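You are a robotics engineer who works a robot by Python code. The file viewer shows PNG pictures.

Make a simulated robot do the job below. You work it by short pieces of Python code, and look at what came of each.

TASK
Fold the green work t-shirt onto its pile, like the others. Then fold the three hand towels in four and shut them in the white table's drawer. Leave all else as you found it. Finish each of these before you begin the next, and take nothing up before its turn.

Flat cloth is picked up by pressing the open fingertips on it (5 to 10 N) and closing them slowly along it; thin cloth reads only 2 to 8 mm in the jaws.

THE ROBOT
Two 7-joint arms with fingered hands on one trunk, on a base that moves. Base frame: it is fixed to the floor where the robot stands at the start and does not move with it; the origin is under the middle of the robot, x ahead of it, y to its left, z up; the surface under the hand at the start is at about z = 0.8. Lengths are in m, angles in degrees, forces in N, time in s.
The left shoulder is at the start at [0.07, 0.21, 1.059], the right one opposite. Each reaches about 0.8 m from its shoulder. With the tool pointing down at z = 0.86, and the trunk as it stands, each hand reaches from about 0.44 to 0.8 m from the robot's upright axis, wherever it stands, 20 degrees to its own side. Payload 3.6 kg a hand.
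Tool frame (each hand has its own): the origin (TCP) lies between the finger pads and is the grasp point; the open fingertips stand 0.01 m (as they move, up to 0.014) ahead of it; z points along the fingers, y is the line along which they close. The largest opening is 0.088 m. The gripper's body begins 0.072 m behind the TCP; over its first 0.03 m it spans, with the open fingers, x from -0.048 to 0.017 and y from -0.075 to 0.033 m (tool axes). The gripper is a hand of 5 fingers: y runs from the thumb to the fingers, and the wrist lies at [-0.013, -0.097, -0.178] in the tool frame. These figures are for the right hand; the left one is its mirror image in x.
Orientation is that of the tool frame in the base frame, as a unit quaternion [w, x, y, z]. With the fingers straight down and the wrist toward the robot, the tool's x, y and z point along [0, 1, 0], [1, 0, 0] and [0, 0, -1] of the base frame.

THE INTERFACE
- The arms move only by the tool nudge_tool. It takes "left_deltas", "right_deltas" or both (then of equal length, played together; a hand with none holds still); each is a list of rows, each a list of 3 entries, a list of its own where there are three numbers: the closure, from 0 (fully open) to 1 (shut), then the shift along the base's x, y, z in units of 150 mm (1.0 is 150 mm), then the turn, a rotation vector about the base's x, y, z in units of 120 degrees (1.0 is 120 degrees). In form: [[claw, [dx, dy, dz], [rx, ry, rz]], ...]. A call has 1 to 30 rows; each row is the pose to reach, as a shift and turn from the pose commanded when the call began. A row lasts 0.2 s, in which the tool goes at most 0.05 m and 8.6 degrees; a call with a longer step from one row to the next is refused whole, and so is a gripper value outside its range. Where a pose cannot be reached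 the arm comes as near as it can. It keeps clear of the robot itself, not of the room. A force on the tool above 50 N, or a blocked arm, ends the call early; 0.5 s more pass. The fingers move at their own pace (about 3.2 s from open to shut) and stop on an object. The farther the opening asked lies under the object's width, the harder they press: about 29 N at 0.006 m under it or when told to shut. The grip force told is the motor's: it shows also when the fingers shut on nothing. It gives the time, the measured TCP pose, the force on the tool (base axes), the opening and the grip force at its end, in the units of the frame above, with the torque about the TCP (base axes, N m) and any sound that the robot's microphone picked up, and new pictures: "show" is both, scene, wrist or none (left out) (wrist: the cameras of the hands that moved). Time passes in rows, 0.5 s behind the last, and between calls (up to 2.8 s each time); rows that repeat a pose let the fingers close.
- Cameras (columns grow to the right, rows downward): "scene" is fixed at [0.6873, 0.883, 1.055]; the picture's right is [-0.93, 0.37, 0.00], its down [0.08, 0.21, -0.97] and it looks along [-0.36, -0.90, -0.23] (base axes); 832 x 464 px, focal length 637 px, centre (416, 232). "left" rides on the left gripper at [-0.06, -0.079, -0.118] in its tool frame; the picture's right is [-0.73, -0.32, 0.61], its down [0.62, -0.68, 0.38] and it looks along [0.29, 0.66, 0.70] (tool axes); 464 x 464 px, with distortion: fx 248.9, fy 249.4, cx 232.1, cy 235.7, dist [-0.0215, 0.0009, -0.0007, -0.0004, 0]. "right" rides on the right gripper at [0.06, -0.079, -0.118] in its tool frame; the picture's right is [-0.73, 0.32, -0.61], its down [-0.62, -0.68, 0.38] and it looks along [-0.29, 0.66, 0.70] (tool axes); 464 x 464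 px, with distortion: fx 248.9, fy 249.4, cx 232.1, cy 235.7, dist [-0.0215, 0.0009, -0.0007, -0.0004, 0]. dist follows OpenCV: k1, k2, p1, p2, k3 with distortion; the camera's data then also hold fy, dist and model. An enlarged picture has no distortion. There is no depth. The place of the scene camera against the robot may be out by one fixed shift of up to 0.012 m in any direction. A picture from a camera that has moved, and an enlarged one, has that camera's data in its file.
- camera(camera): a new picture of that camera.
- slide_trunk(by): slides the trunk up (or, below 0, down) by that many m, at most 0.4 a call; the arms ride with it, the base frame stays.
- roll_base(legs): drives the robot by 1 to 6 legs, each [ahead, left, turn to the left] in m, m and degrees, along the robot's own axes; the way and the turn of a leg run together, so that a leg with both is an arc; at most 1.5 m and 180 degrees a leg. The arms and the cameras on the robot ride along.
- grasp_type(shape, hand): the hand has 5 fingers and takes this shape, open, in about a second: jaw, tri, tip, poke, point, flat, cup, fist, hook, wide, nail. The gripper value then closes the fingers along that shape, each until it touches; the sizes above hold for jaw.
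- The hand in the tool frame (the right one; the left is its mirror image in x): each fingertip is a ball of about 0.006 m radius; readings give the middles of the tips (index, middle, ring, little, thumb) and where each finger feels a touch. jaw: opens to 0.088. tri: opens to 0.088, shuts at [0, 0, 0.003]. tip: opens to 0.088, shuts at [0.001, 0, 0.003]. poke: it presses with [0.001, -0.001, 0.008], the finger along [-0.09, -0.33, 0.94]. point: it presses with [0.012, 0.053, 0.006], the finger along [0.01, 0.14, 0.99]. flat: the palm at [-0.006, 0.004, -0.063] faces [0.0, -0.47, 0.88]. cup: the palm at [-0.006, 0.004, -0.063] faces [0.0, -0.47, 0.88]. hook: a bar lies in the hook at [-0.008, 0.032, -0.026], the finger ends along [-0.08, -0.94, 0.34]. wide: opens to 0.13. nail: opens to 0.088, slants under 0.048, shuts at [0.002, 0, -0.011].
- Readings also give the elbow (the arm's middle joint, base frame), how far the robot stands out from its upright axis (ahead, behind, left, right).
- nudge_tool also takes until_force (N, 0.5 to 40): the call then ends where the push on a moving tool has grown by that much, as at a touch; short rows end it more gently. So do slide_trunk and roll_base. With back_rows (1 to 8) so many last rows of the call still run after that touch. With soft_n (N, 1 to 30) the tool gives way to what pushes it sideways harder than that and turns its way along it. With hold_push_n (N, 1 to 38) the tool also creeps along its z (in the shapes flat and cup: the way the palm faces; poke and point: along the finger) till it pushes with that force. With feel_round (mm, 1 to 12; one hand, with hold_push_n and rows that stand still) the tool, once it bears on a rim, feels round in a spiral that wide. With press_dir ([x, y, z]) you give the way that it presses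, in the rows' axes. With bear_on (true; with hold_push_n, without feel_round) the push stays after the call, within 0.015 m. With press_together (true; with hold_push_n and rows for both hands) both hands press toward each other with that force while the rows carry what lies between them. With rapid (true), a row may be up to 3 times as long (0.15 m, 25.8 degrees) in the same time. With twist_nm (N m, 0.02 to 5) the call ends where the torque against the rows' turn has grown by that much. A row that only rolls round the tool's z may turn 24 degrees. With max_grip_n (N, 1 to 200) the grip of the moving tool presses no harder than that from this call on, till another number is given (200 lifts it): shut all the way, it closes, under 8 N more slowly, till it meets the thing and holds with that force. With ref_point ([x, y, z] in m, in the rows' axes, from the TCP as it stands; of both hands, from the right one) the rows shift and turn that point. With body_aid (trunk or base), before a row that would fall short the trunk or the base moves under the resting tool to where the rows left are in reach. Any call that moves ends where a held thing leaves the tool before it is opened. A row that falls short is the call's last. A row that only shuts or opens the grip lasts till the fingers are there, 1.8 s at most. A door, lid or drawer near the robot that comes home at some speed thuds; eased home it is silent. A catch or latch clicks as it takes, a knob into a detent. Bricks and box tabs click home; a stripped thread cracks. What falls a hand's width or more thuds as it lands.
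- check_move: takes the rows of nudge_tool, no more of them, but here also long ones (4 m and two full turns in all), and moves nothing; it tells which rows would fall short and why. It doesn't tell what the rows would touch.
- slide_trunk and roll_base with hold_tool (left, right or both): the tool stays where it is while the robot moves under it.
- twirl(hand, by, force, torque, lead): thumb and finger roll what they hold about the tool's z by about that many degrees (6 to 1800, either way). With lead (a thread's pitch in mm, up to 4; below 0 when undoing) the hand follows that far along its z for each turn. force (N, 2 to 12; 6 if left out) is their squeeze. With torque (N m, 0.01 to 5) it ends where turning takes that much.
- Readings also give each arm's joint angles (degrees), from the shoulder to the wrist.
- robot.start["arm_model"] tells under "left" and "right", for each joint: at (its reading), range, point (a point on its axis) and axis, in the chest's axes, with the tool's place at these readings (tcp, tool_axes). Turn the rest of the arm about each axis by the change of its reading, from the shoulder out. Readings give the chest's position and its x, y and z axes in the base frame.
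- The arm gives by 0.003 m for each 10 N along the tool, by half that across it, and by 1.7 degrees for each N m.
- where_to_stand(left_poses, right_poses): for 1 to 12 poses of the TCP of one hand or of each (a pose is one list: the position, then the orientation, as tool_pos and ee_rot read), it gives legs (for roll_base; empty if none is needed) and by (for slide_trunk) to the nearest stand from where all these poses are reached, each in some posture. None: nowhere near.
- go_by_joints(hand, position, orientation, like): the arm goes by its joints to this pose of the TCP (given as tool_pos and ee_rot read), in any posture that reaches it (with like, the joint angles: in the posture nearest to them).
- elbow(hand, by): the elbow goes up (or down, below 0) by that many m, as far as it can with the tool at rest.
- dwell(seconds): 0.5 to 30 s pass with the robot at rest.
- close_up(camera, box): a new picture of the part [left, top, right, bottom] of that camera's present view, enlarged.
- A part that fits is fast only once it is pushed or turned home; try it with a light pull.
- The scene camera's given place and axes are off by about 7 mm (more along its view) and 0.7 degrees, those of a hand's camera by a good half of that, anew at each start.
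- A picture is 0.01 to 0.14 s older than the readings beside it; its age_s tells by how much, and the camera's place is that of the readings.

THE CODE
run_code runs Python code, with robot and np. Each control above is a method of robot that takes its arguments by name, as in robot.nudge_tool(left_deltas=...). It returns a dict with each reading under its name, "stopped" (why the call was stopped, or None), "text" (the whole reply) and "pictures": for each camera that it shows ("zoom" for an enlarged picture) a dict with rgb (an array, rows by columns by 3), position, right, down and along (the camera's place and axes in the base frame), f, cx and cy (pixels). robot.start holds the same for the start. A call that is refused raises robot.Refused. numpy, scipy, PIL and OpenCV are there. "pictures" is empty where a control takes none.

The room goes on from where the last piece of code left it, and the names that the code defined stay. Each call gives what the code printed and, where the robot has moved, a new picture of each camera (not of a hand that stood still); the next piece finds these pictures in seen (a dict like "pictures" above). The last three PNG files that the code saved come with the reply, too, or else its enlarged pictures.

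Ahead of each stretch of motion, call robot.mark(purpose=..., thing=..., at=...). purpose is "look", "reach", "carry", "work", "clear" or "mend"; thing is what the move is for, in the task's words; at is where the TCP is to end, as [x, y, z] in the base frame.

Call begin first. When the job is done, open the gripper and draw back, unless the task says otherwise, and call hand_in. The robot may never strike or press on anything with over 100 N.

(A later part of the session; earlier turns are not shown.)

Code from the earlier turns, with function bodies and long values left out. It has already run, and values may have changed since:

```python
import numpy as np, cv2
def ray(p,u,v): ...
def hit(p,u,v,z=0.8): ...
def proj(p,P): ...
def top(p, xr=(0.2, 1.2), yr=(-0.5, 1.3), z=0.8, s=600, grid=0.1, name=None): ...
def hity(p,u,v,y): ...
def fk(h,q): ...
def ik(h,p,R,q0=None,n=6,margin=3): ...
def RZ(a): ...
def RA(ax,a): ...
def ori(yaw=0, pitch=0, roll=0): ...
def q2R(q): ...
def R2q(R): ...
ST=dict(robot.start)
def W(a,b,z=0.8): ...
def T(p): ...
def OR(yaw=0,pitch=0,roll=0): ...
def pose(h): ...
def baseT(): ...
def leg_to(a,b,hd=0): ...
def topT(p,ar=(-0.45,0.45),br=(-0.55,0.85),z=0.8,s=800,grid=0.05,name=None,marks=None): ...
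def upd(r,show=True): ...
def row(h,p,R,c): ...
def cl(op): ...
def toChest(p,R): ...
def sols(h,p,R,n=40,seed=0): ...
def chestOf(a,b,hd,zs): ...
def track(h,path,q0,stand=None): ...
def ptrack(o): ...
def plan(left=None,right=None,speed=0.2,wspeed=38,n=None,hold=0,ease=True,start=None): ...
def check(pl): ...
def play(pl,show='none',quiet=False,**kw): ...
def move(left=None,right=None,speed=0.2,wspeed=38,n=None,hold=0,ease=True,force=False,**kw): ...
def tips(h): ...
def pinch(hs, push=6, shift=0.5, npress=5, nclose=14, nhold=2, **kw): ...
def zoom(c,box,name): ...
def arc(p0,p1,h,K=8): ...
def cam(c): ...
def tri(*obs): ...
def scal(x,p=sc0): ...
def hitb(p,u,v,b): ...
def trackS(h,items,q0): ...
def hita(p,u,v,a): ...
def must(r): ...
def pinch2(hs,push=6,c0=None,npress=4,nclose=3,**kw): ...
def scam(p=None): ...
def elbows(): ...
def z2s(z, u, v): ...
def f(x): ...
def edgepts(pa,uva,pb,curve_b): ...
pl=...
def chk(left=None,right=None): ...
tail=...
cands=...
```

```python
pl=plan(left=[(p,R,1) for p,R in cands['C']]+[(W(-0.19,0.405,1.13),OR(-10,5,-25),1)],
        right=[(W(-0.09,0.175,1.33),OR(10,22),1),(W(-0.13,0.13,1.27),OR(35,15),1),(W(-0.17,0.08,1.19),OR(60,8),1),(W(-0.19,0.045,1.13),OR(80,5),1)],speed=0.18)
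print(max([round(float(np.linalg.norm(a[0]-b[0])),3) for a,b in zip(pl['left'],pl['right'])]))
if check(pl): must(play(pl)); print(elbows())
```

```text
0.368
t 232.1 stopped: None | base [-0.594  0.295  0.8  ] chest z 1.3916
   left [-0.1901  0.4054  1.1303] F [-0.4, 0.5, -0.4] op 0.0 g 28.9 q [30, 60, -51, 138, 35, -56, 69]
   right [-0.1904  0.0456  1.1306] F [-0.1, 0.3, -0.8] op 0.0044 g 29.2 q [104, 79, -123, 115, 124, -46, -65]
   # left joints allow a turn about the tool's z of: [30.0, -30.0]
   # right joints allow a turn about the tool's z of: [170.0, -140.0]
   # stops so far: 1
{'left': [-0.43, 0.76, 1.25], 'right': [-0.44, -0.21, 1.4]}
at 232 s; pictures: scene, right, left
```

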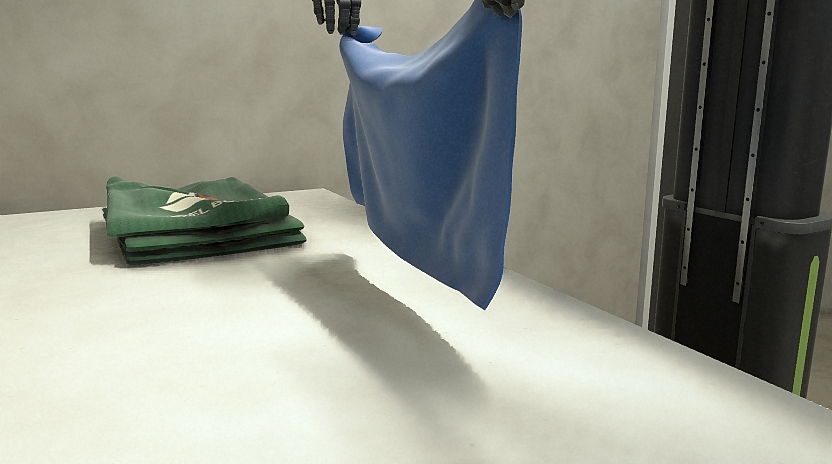

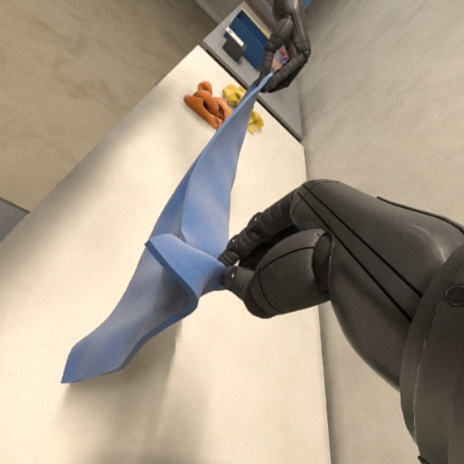

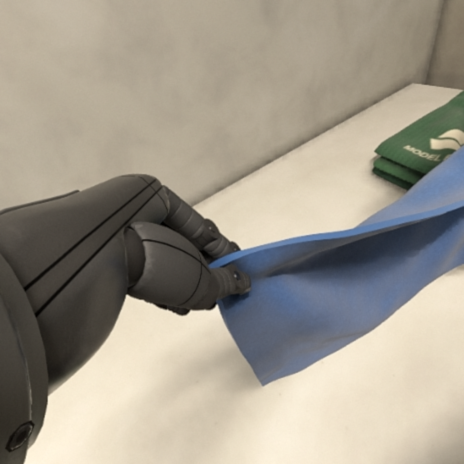

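```python
pL=cam('left'); pR=cam('right'); pS=scam()
zs_=scam(zoom('scene',[180,0,780,335],'a.png')); zr=zoom('right',[40,170,280,410],'b.png'); zl=zoom('left',[190,170,464,444],'c.png')
print(tri((pL,263,385),(pS,486,309)))
print(tri((pR,62,382),(pS,360,205)))
print(tri((pR,146,243),(pS,382,32)))
```

```text
(array([-0.1665,  0.4311,  0.8598]), [1.9, 2.7])
(array([-0.218 , -0.0012,  0.8778]), [0.3, 0.3])
(array([-0.2425,  0.0431,  1.1283]), [2.5, 0.9])
at 236 s; pictures: a.png, b.png, c.png
```

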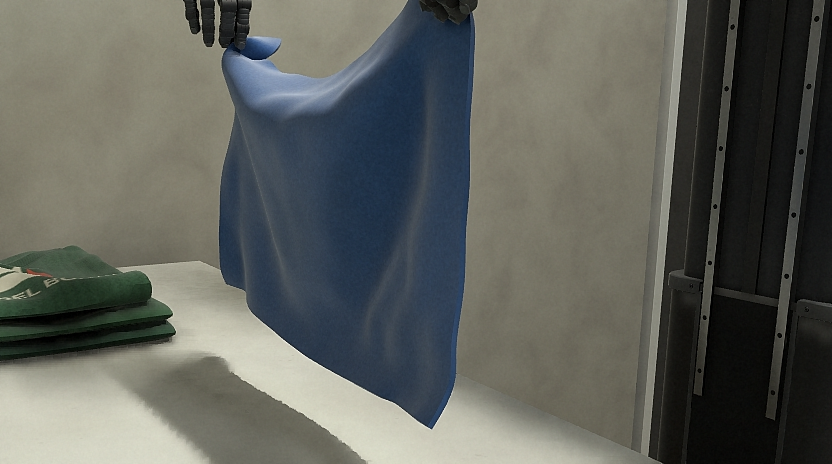

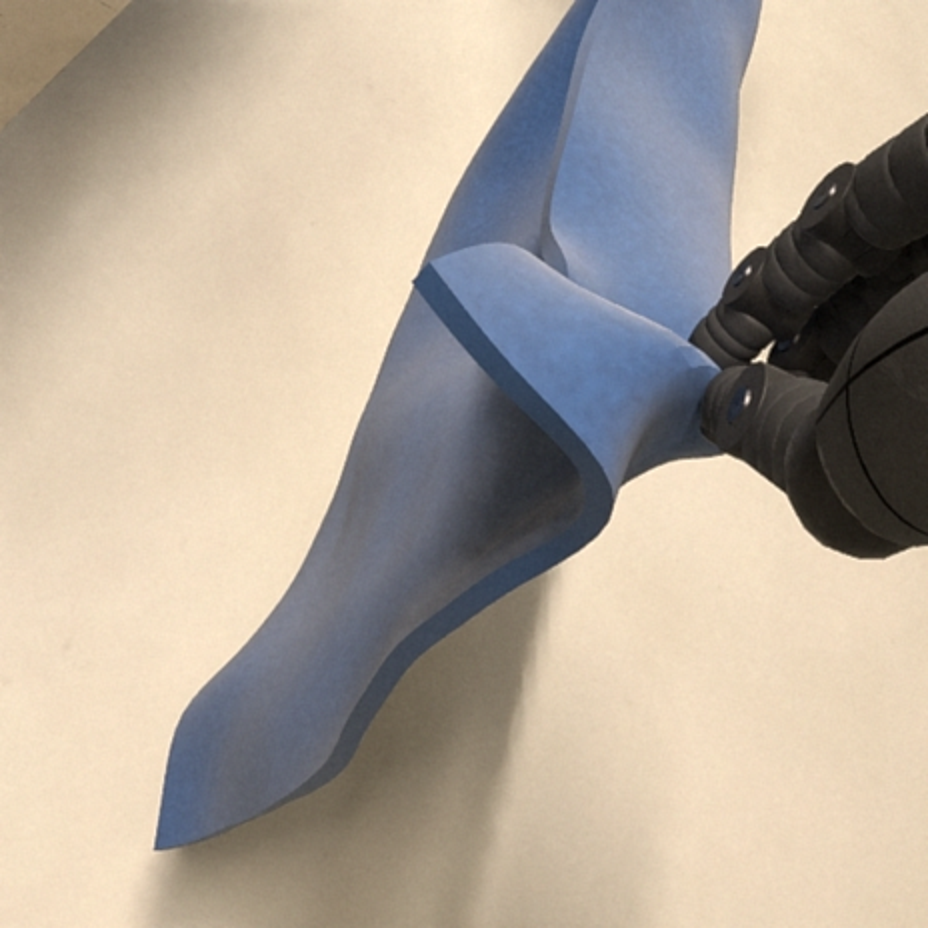

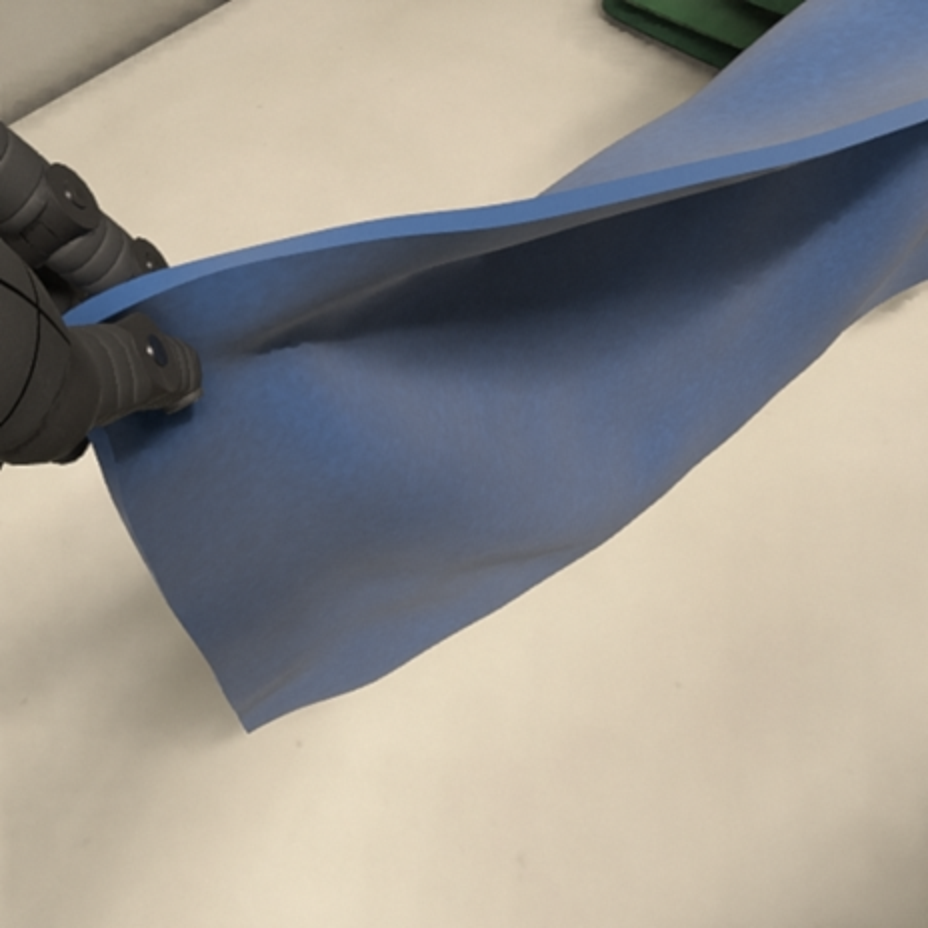

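```python
robot.mark(purpose='work',thing='blue hand towel: lay it out on the table',at=W(0.11,0.415,0.9).tolist())
must(move(left=[(W(-0.18,0.413,1.075),OR(-10,3,-22),1),(W(-0.125,0.414,1.025),OR(-10,-3,-20),1),(W(-0.05,0.414,0.96),OR(-10,-8,-18),1),(W(-0.01,0.414,0.905),OR(-10,-10,-15),1)],
        right=[(W(-0.18,0.04,1.06),OR(75,3),1),(W(-0.135,0.038,1.01),OR(68,0),1),(W(-0.068,0.038,0.95),OR(60,0),1),(W(-0.03,0.038,0.90),OR(55,0),1)],speed=0.13))
must(upd(robot.roll_base(legs=[[0.115,0,0]])))
topT(cam('right'),ar=(-0.3,0.25),br=(-0.1,0.55),z=0.804,s=1400,name='a.png');topT(cam('left'),ar=(-0.3,0.25),br=(-0.1,0.55),z=0.804,s=1400,name='b.png');topT(scam(),ar=(-0.3,0.25),br=(-0.1,0.55),z=0.804,s=1400,name='c.png');
```

```text
t 239.9 stopped: None | base [-0.594  0.295  0.8  ] chest z 1.3926
   left [-0.0096  0.4137  0.9043] F [-0.2, -0.4, -0.3] op 0.0 g 28.9 q [45, 22, -64, 57, 55, -42, 25]
   right [-0.0295  0.038   0.8997] F [-0.5, 0.5, -0.2] op 0.0026 g 28.9 q [60, 40, -103, 54, 138, -29, -77]
   # left joints allow a turn about the tool's z of: [40.0, -70.0]
   # right joints allow a turn about the tool's z of: [30.0, -20.0]
   # stops so far: 1
t 241.7 stopped: None | base [-0.483  0.3    0.9  ] chest z 1.3926
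   left [0.1072 0.4162 0.9036] F [0.0, -0.7, 0.3] op 0.0 g 28.9 q [45, 22, -64, 57, 55, -42, 25]
   right [0.0882 0.0402 0.899 ] F [-0.4, 0.6, -0.5] op 0.0026 g 29.2 q [60, 40, -102, 54, 138, -29, -77]
   # stops so far: 1
at 242 s; pictures: scene, right, left, a.png, b.png, c.png
```

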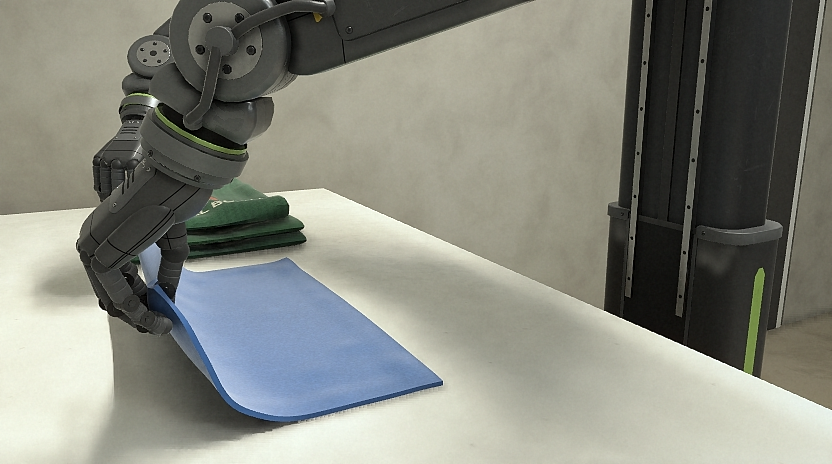

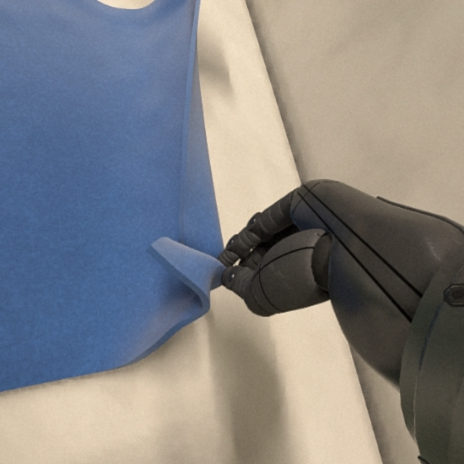

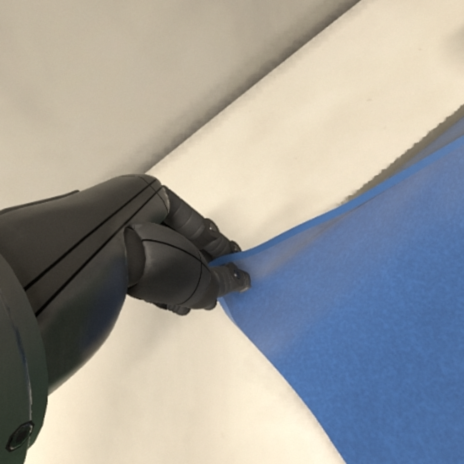

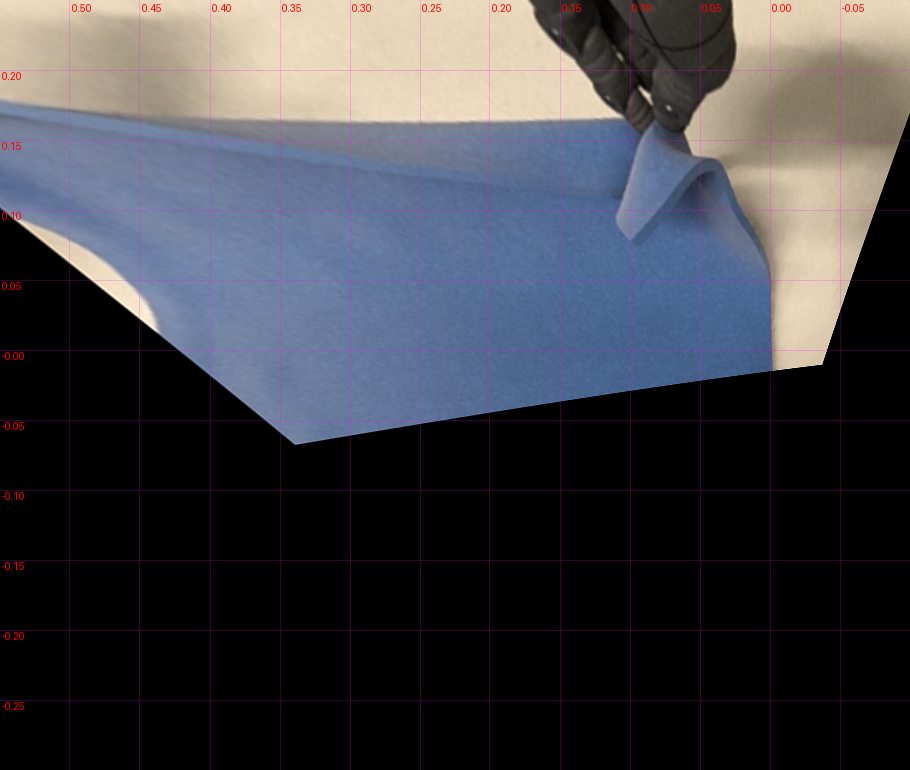

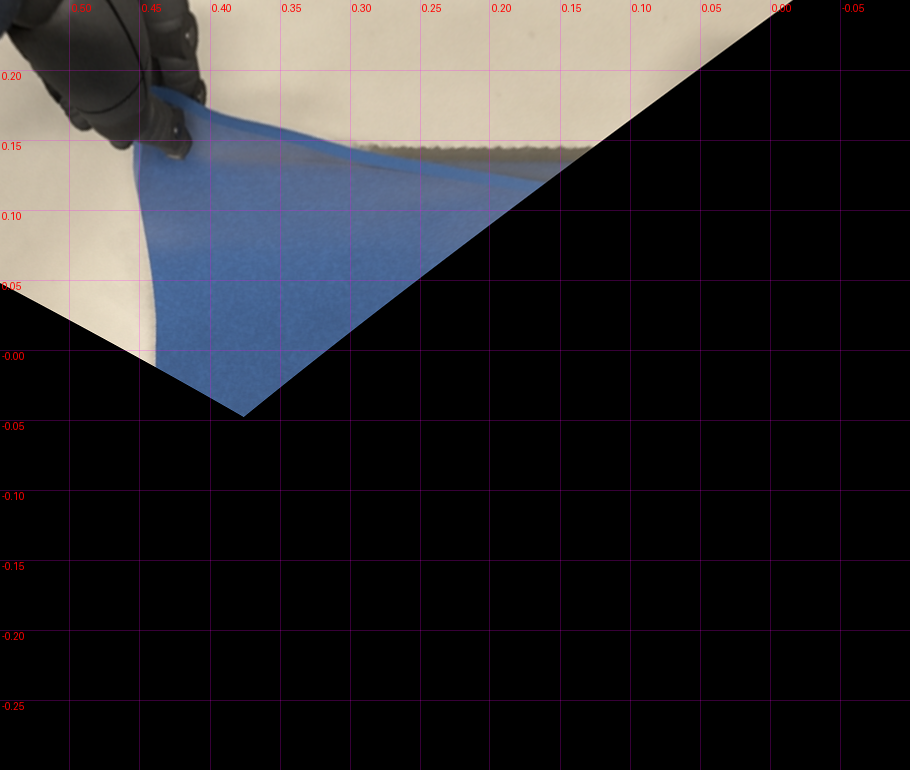

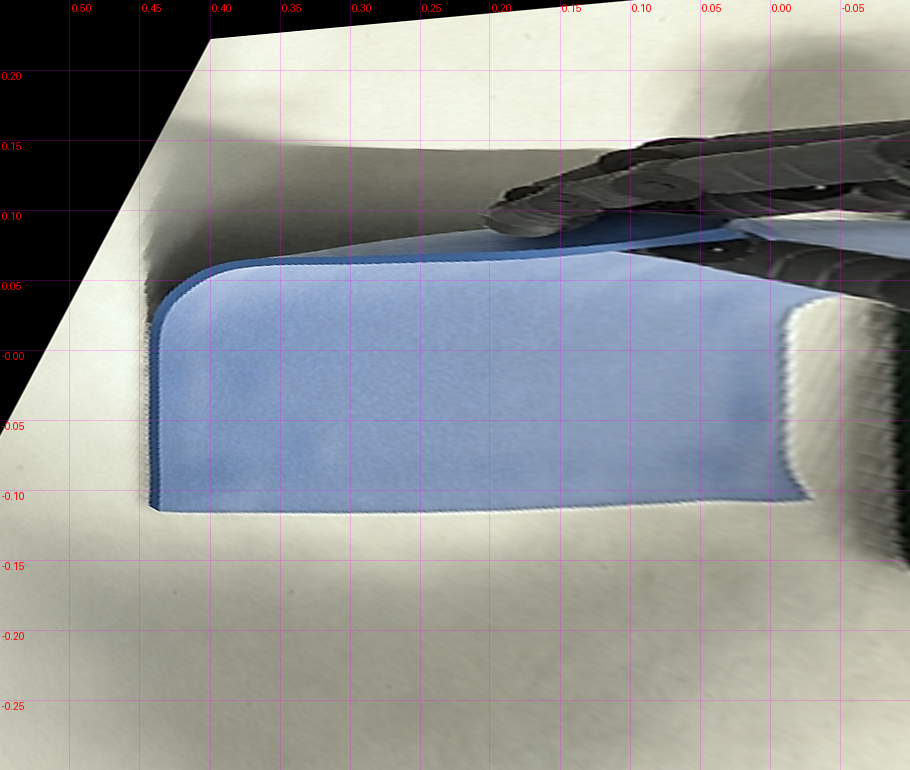

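```python
robot.mark(purpose='work',thing='blue hand towel: first fold',at=W(-0.091,0.416,0.828).tolist())
pl=plan(left=[(W(0.04,0.416,0.912),OR(-12,2,-15),1),(W(-0.04,0.416,0.893),OR(-16,15,-15),1),(W(-0.083,0.416,0.855),OR(-20,24,-15),1),(W(-0.091,0.416,0.83),OR(-20,27,-15),1)],
        right=[(W(0.035,0.04,0.902),OR(68,0),1),(W(-0.025,0.04,0.885),OR(82,0),1),(W(-0.06,0.039,0.852),OR(94,0),1),(W(-0.066,0.039,0.828),OR(98,0),1)],speed=0.12)
if check(pl): must(play(pl))
topT(cam('right'),ar=(-0.2,0.15),br=(-0.1,0.55),z=0.808,s=1400,name='a.png');zoom('left',[170,170,400,400],'b.png');zoom('scene',[150,220,550,443],'c.png');
```

```text
t 245.2 stopped: None | base [-0.483  0.3    0.9  ] chest z 1.3931
   left [-0.0927  0.4157  0.8312] F [0.0, -0.8, 0.8] op 0.0 g 28.8 q [-10, 27, -34, 81, -13, 8, 44]
   right [-0.0676  0.0396  0.8298] F [-0.1, 1.0, 1.2] op 0.0026 g 29.4 q [48, 44, -100, 59, 135, -46, -116]
   # left joints allow a turn about the tool's z of: [270.0, -50.0]
   # right joints allow a turn about the tool's z of: [90.0, -100.0]
   # stops so far: 1
at 245 s; pictures: scene, right, left, a.png, b.png, c.png
```

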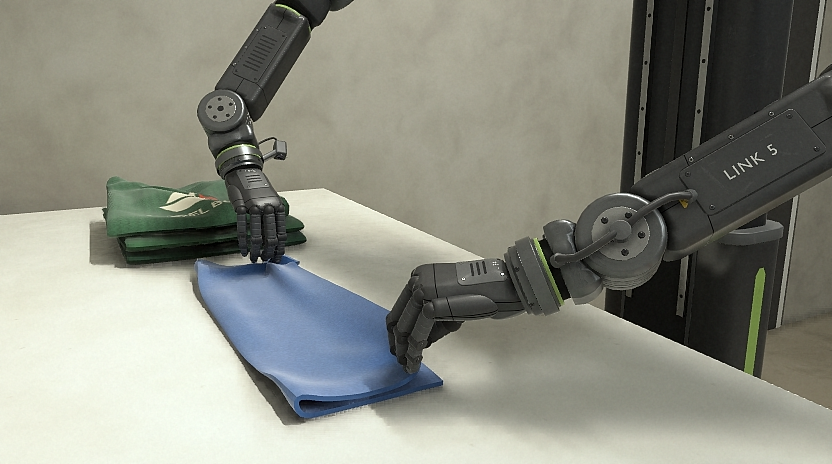

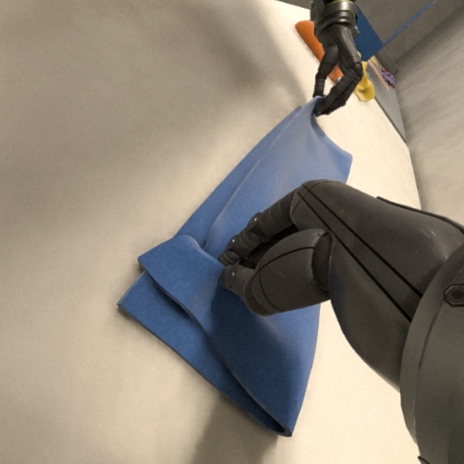

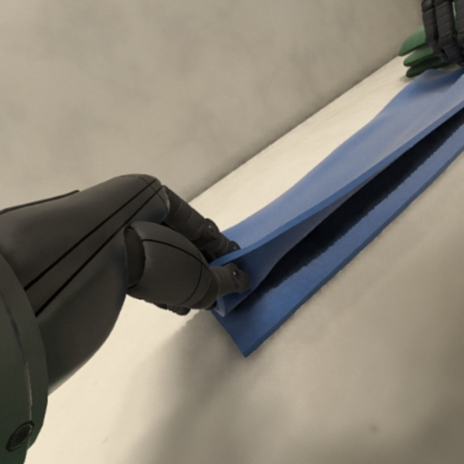

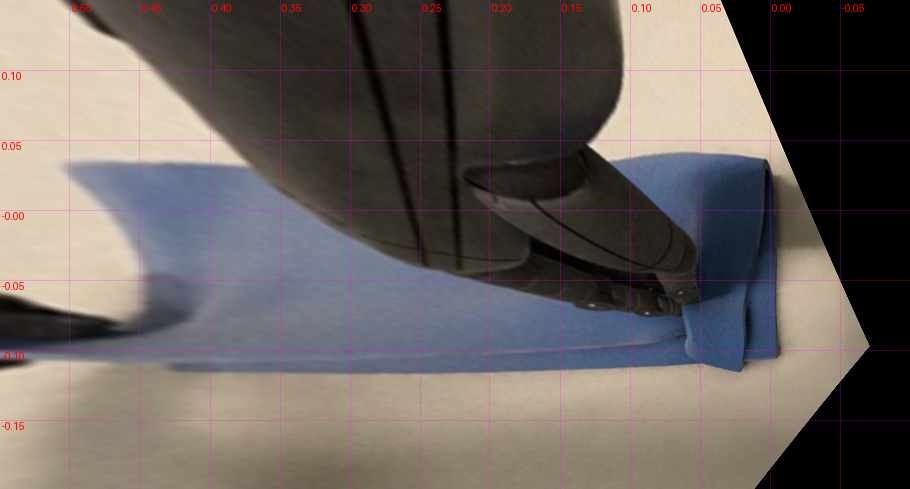

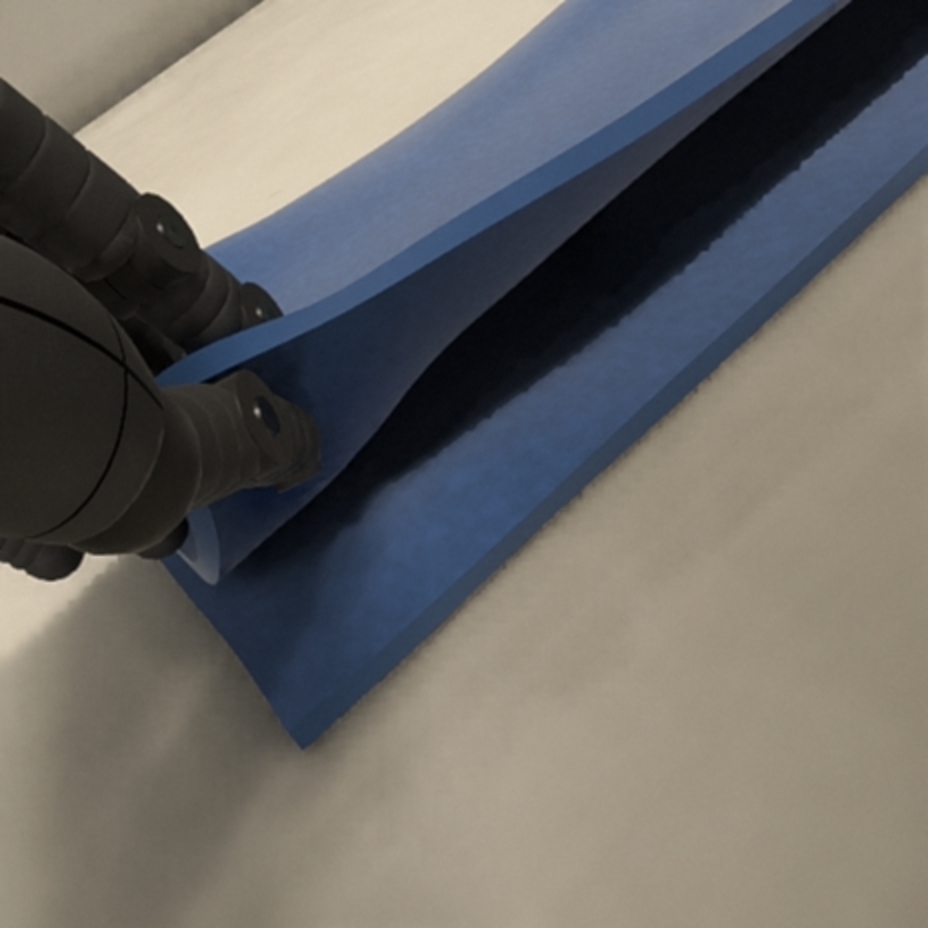

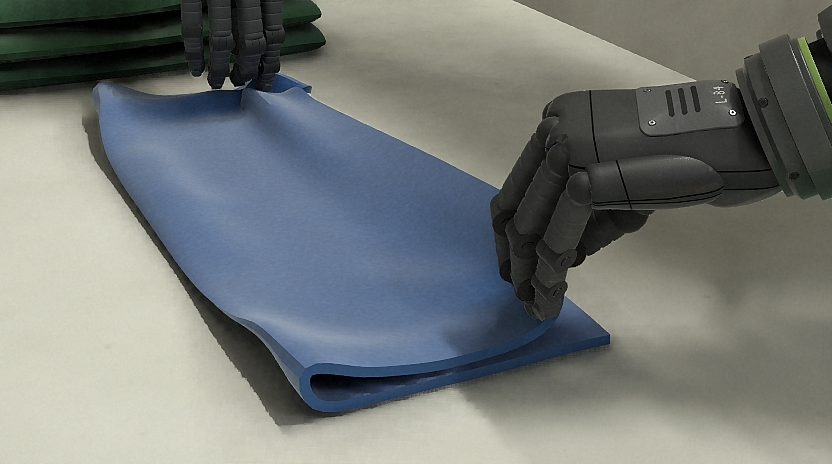

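```python
robot.mark(purpose='clear',thing='blue hand towel after the first fold',at=W(-0.09,0.44,0.92).tolist())
must(move(left=[(W(-0.098,0.417,0.832),OR(-20,27,-15),0.68)],right=[(W(-0.068,0.036,0.83),OR(98,0),0.6)],n=2,ease=False,quiet=True))
must(move(left=[(W(-0.125,0.428,0.845),OR(-22,24,-12),0.6),(W(-0.12,0.44,0.89),OR(-40,12,-5),0.5),(W(-0.07,0.42,0.93),OR(-60,0,0),0.35)],
          right=[(W(-0.068,0.036,0.86),OR(96,0),0.55),(W(-0.068,0.04,0.91),OR(88,0),0.5),(W(-0.06,0.05,0.96),OR(75,0),0.4)],speed=0.15))
topT(cam('right'),ar=(-0.2,0.15),br=(-0.1,0.55),z=0.808,s=1400,name='a.png');topT(cam('left'),ar=(-0.2,0.15),br=(-0.1,0.55),z=0.808,s=1400,name='b.png');zoom('scene',[150,220,550,443],'c.png');
```

```text
t 248.7 stopped: None | base [-0.483  0.3    0.9  ] chest z 1.3922
   left [-0.0699  0.42    0.9301] F [-0.2, 0.9, 0.4] op 0.0551 g 0.1 q [63, 48, -111, 104, 43, -21, 20]
   right [-0.0598  0.0498  0.9605] F [0.2, -0.3, 0.0] op 0.0519 g 0.1 q [69, 64, -112, 98, 118, -27, -70]
   # left joints allow a turn about the tool's z of: [10.0, -70.0]
   # right joints allow a turn about the tool's z of: [10.0, -160.0]
   # stops so far: 1
at 249 s; pictures: scene, right, left, a.png, b.png, c.png
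```

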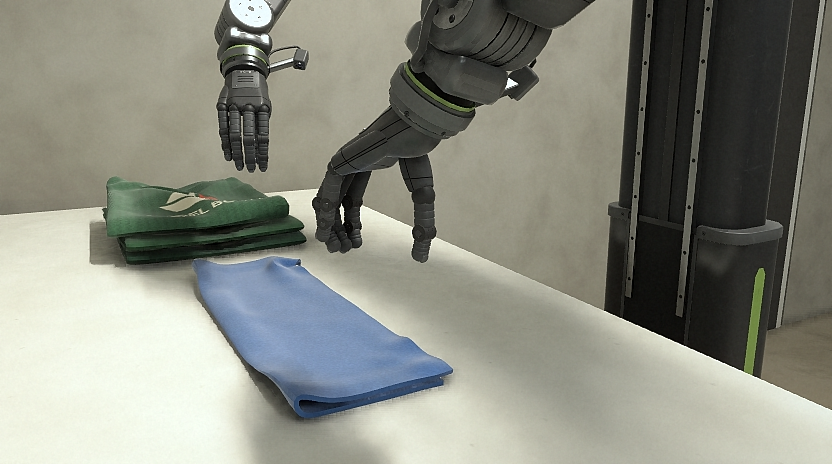

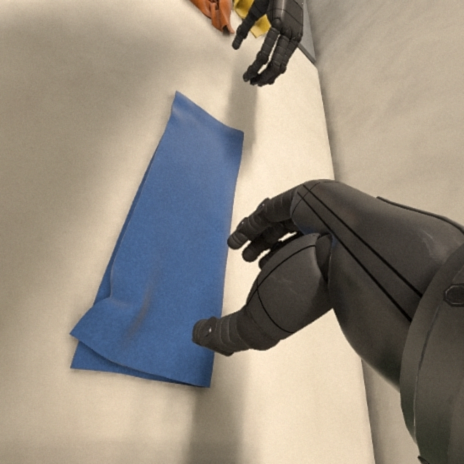

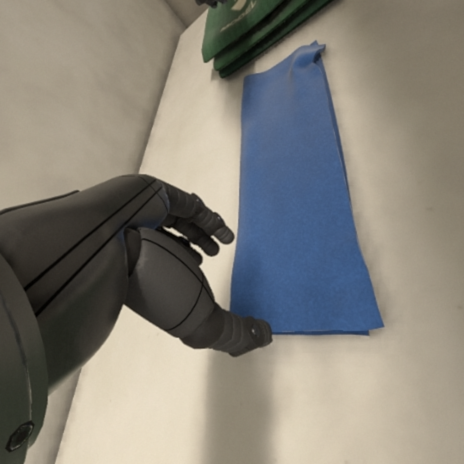

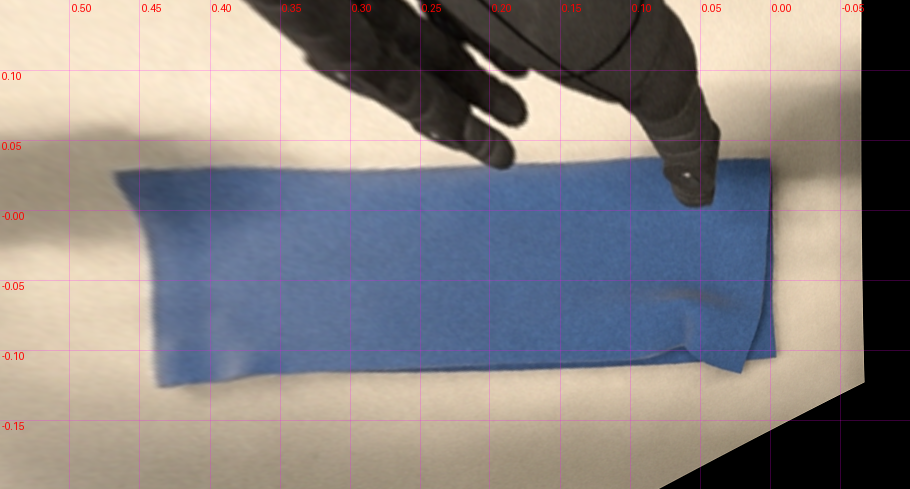

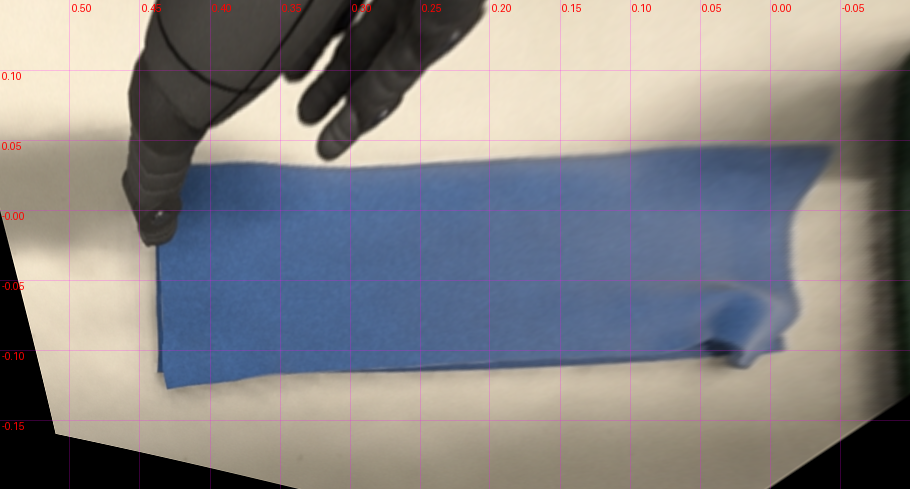

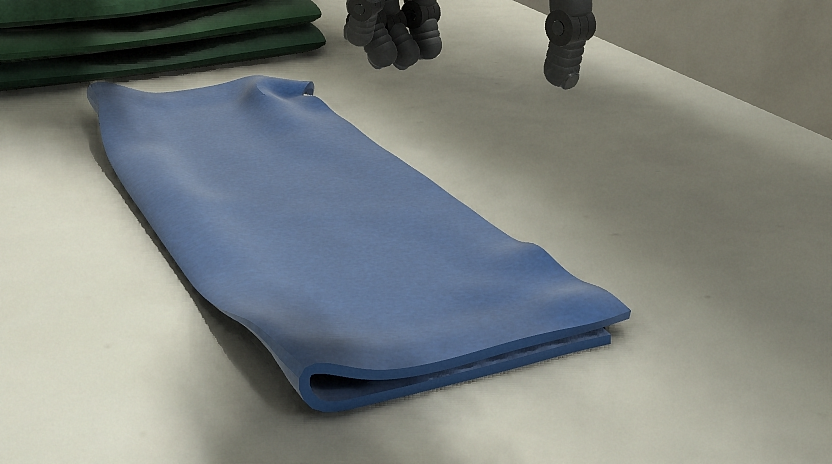

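```python
robot.mark(purpose='reach',thing='blue hand towel, left end of the strip',at=W(-0.055,0.386,0.815).tolist())
must(upd(robot.roll_base(legs=[leg_to(-0.46,0.09)],hold_tool='left'),False))
r=must(move(left=[(W(-0.057,0.395,0.88),OR(-82),0.15),(W(-0.055,0.385,0.84),OR(-90),0.12)],right=[(W(-0.08,-0.17,1.0),OR(68,-5),0.4),(W(-0.1,-0.18,1.04),OR(62,-8),0.4)],speed=0.15))
topT(cam('left'),ar=(-0.2,0.1),br=(0.2,0.55),z=0.808,s=2000,name='b.png',marks=list(tips('left')))
print(chk(left=[(W(-0.055,0.385,0.81),OR(-90)),(W(-0.053,0.34,0.92),OR(-90,-8)),(W(-0.052,0.22,0.95),OR(-90,-22)),(W(-0.05,0.11,0.9),OR(-90,-38)),(W(-0.05,0.08,0.845),OR(-90,-48)),(W(-0.05,0.0,0.85),OR(-90,-25))]))
```

```text
t 253.5 stopped: None | base [-0.467  0.193  0.2  ] chest z 1.3927
   left [-0.0544  0.3839  0.84  ] F [0.1, 0.7, 0.0] op 0.0757 g 0.0 q [71, 31, -143, 70, 10, 25, 44]
   right [-0.0998 -0.1807  1.0394] F [0.0, -0.4, 0.2] op 0.0519 g 0.1 q [77, 90, -108, 109, 107, -41, -57]
   # left joints allow a turn about the tool's z of: [240.0, -160.0]
   # right joints allow a turn about the tool's z of: [20.0, -100.0]
   # stops so far: 1
["left hand would fall short: row 5, 6 (row 5: the arm would meet the robot's body; short by 0.049 m and 8.0 degrees; the last pose is in reach with the trunk moved by -0.2 m; with body_aid the robot looks for a place from which the rows are in reach)"]
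at 254 s; pictures: scene, right, left, b.png
```

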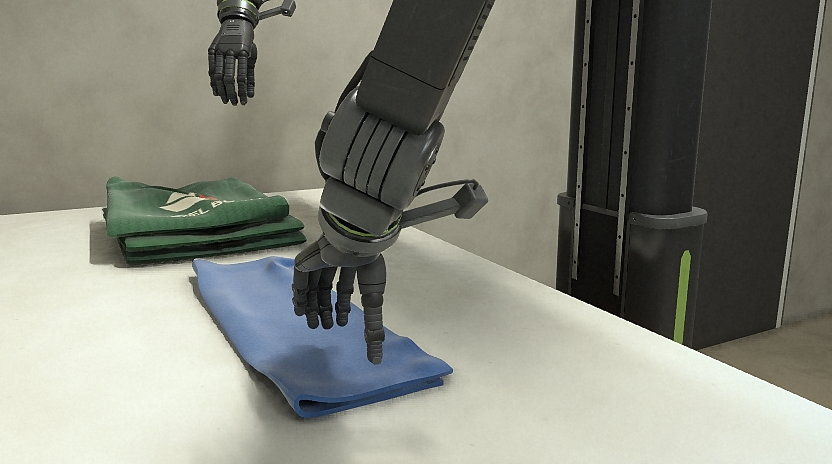

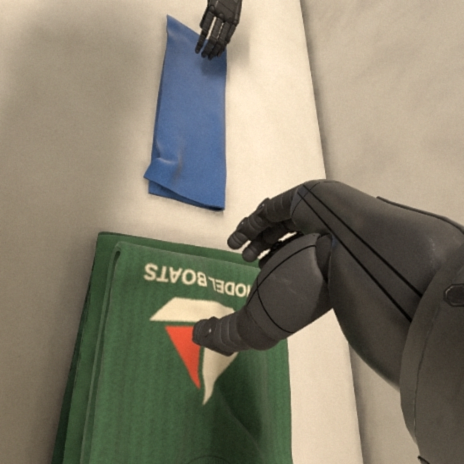

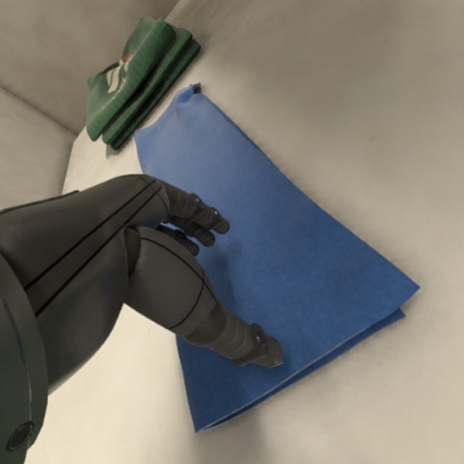

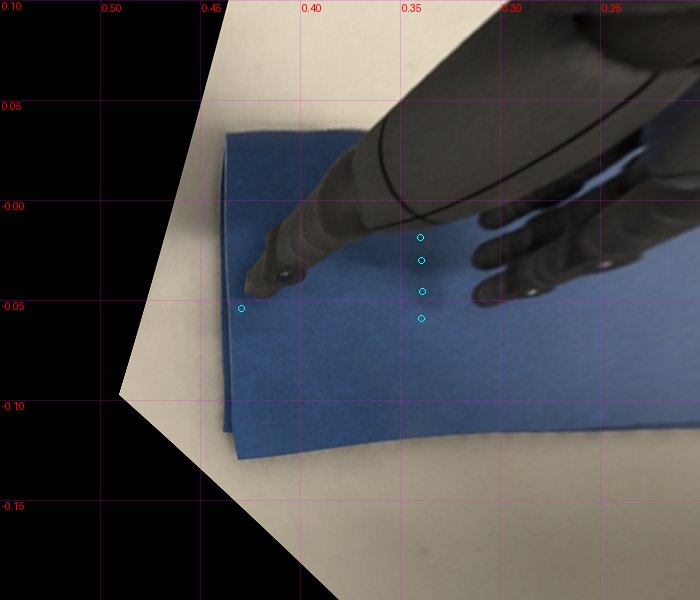

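```python
print(elbows())
for sh in (0.12,0.16):
  for pe in (-48,-35):
    print(sh,pe,chk(left=[(W(-0.055,0.385,0.81),OR(-90)),(W(-0.053,0.36,0.89),OR(-90,-8)),(W(-0.052,0.30,0.94),OR(-90,-20)),(W(-0.05,0.11+sh,0.9),OR(-90,pe*0.8)),(W(-0.05,0.08+sh,0.845),OR(-90,pe)),(W(-0.05,0.0+sh,0.85),OR(-90,-25))]))
```

```text
{'left': [-0.15, 0.55, 1.28], 'right': [-0.37, -0.32, 1.38]}
0.12 -48 ['every row is in reach']
0.12 -35 ['every row is in reach']
0.16 -48 ['every row is in reach']
0.16 -35 ['every row is in reach']
at 254 s; pictures: scene
```

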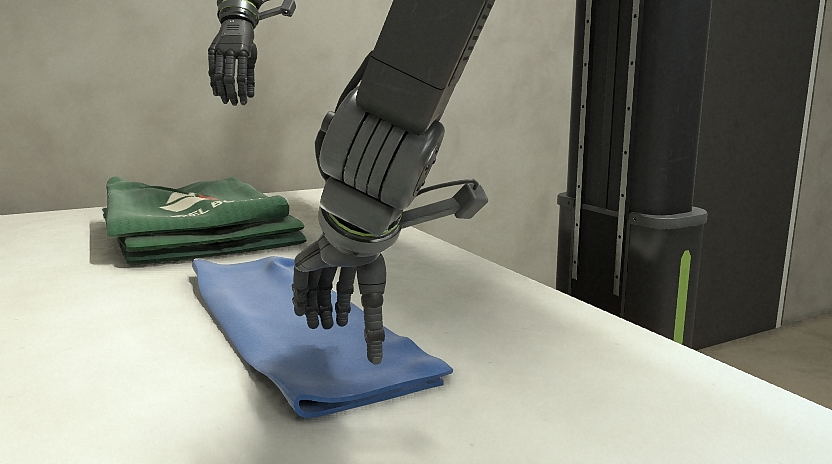

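```python
must(move(left=[(W(-0.054,0.386,0.819),OR(-90),0.22)],n=3,quiet=True))
robot.mark(purpose='work',thing='blue hand towel: pinch the end of the strip',at=W(-0.054,0.357,0.815).tolist())
r=pinch(['left'],push=9,shift=0.42,npress=5,nclose=13,nhold=3)
print(ST['left_fingertips'])
zoom('left',[130,150,400,420],'a.png'); zoom('scene',[220,270,520,437],'b.png');
```

```text
t 259.2 stopped: None | base [-0.467  0.193  0.2  ] chest z 1.3914
   left [-0.0546  0.3583  0.8144] F [-1.3, 3.7, 8.8] op 0.0143 g 29.2 q [64, 28, -138, 64, 4, 25, 49]
   right [-0.1001 -0.1809  1.0398] F [0.2, -0.8, 0.2] op 0.0519 g 0.0 q [77, 90, -108, 109, 107, -41, -57]
   # left joints allow a turn about the tool's z of: [250.0, -160.0]
   # stops so far: 1
[[-0.0002, 0.013, 0.0028], [0.0093, 0.0142, 0.0024], [0.0243, 0.0115, 0.0013], [0.036, 0.0101, -0.0102], [0.0011, -0.0028, -0.001]]
at 259 s; pictures: scene, left, a.png, b.png
```

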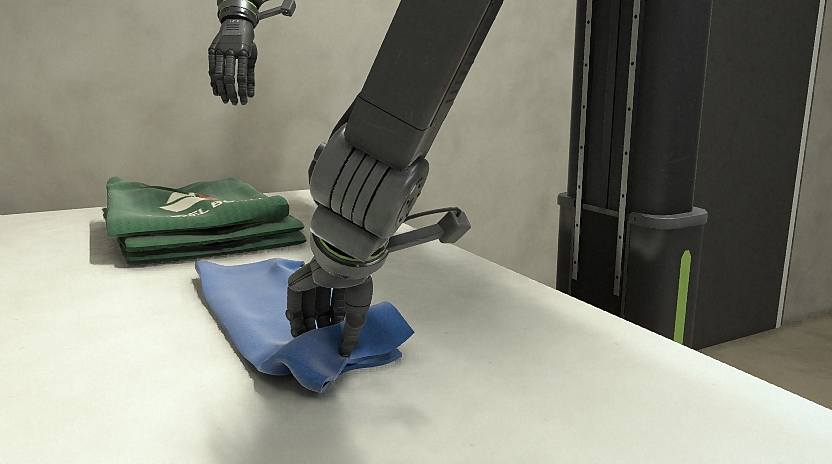

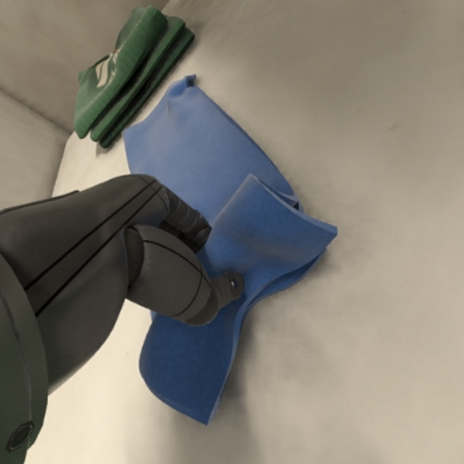

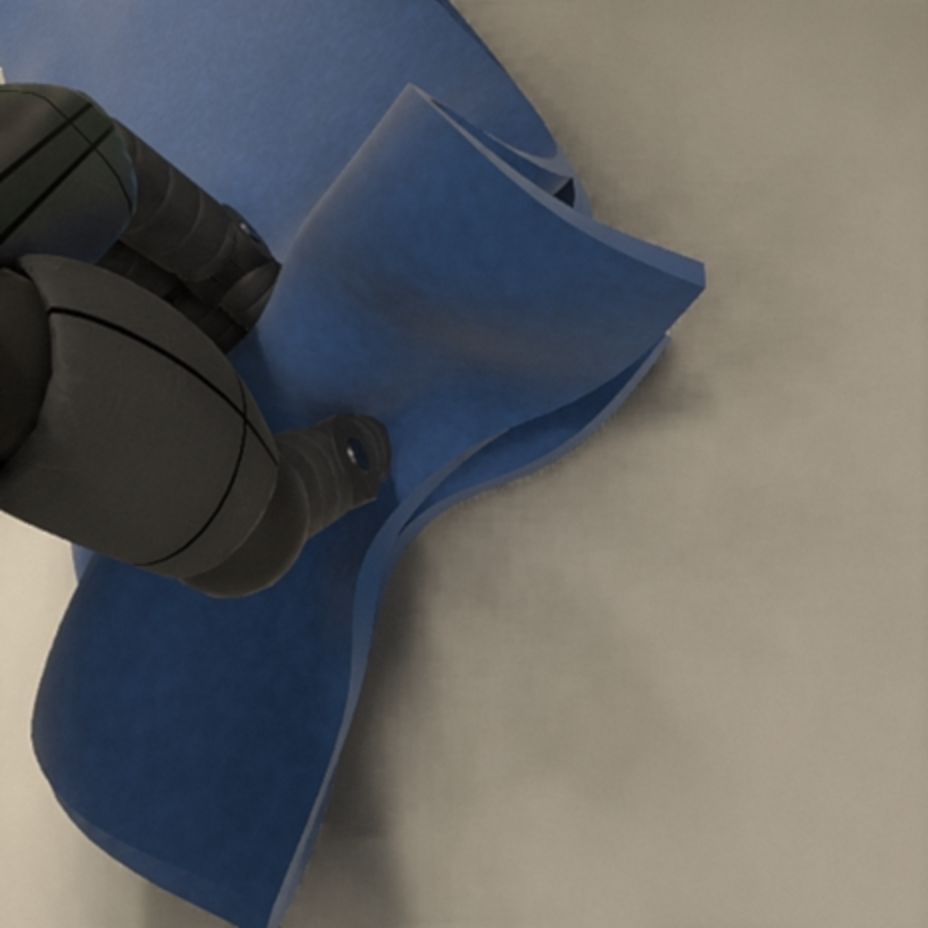

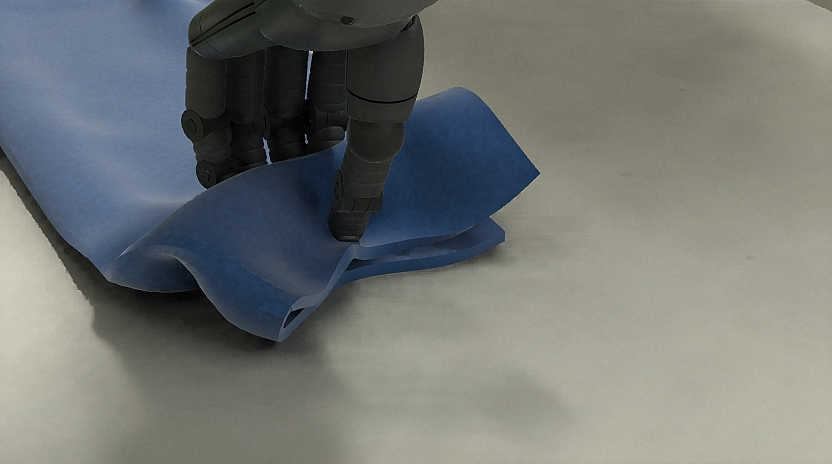

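```python
robot.mark(purpose='work',thing='blue hand towel: second fold',at=W(-0.047,0.088,0.85).tolist())
must(move(left=[(W(-0.054,0.342,0.87),OR(-90,-8),1),(W(-0.052,0.29,0.918),OR(-90,-20),1)],speed=0.13,quiet=True))
must(upd(robot.roll_base(legs=[[0,-0.13,0]]),False))
must(move(left=[(W(-0.048,0.112,0.89),OR(-90,-38),1),(W(-0.046,0.088,0.853),OR(-90,-50),1)],speed=0.11))
topT(cam('left'),ar=(-0.2,0.15),br=(-0.1,0.35),z=0.812,s=1800,name='a.png'); zoom('scene',[150,190,420,340],'b.png');
```

```text
t 266.2 stopped: None | base [-0.467  0.067  0.5  ] chest z 1.3901
   left [-0.0464  0.0879  0.853 ] F [0.6, 1.9, -0.4] op 0.0071 g 28.8 q [65, -11, -134, 50, -92, 57, 163]
   right [-0.0996 -0.3083  1.0396] F [0.4, -0.4, -0.1] op 0.0519 g 0.0 q [77, 90, -108, 110, 106, -41, -56]
   # left joints allow a turn about the tool's z of: [20.0, 0.0]
   # stops so far: 1
at 266 s; pictures: scene, right, left, a.png, b.png
```

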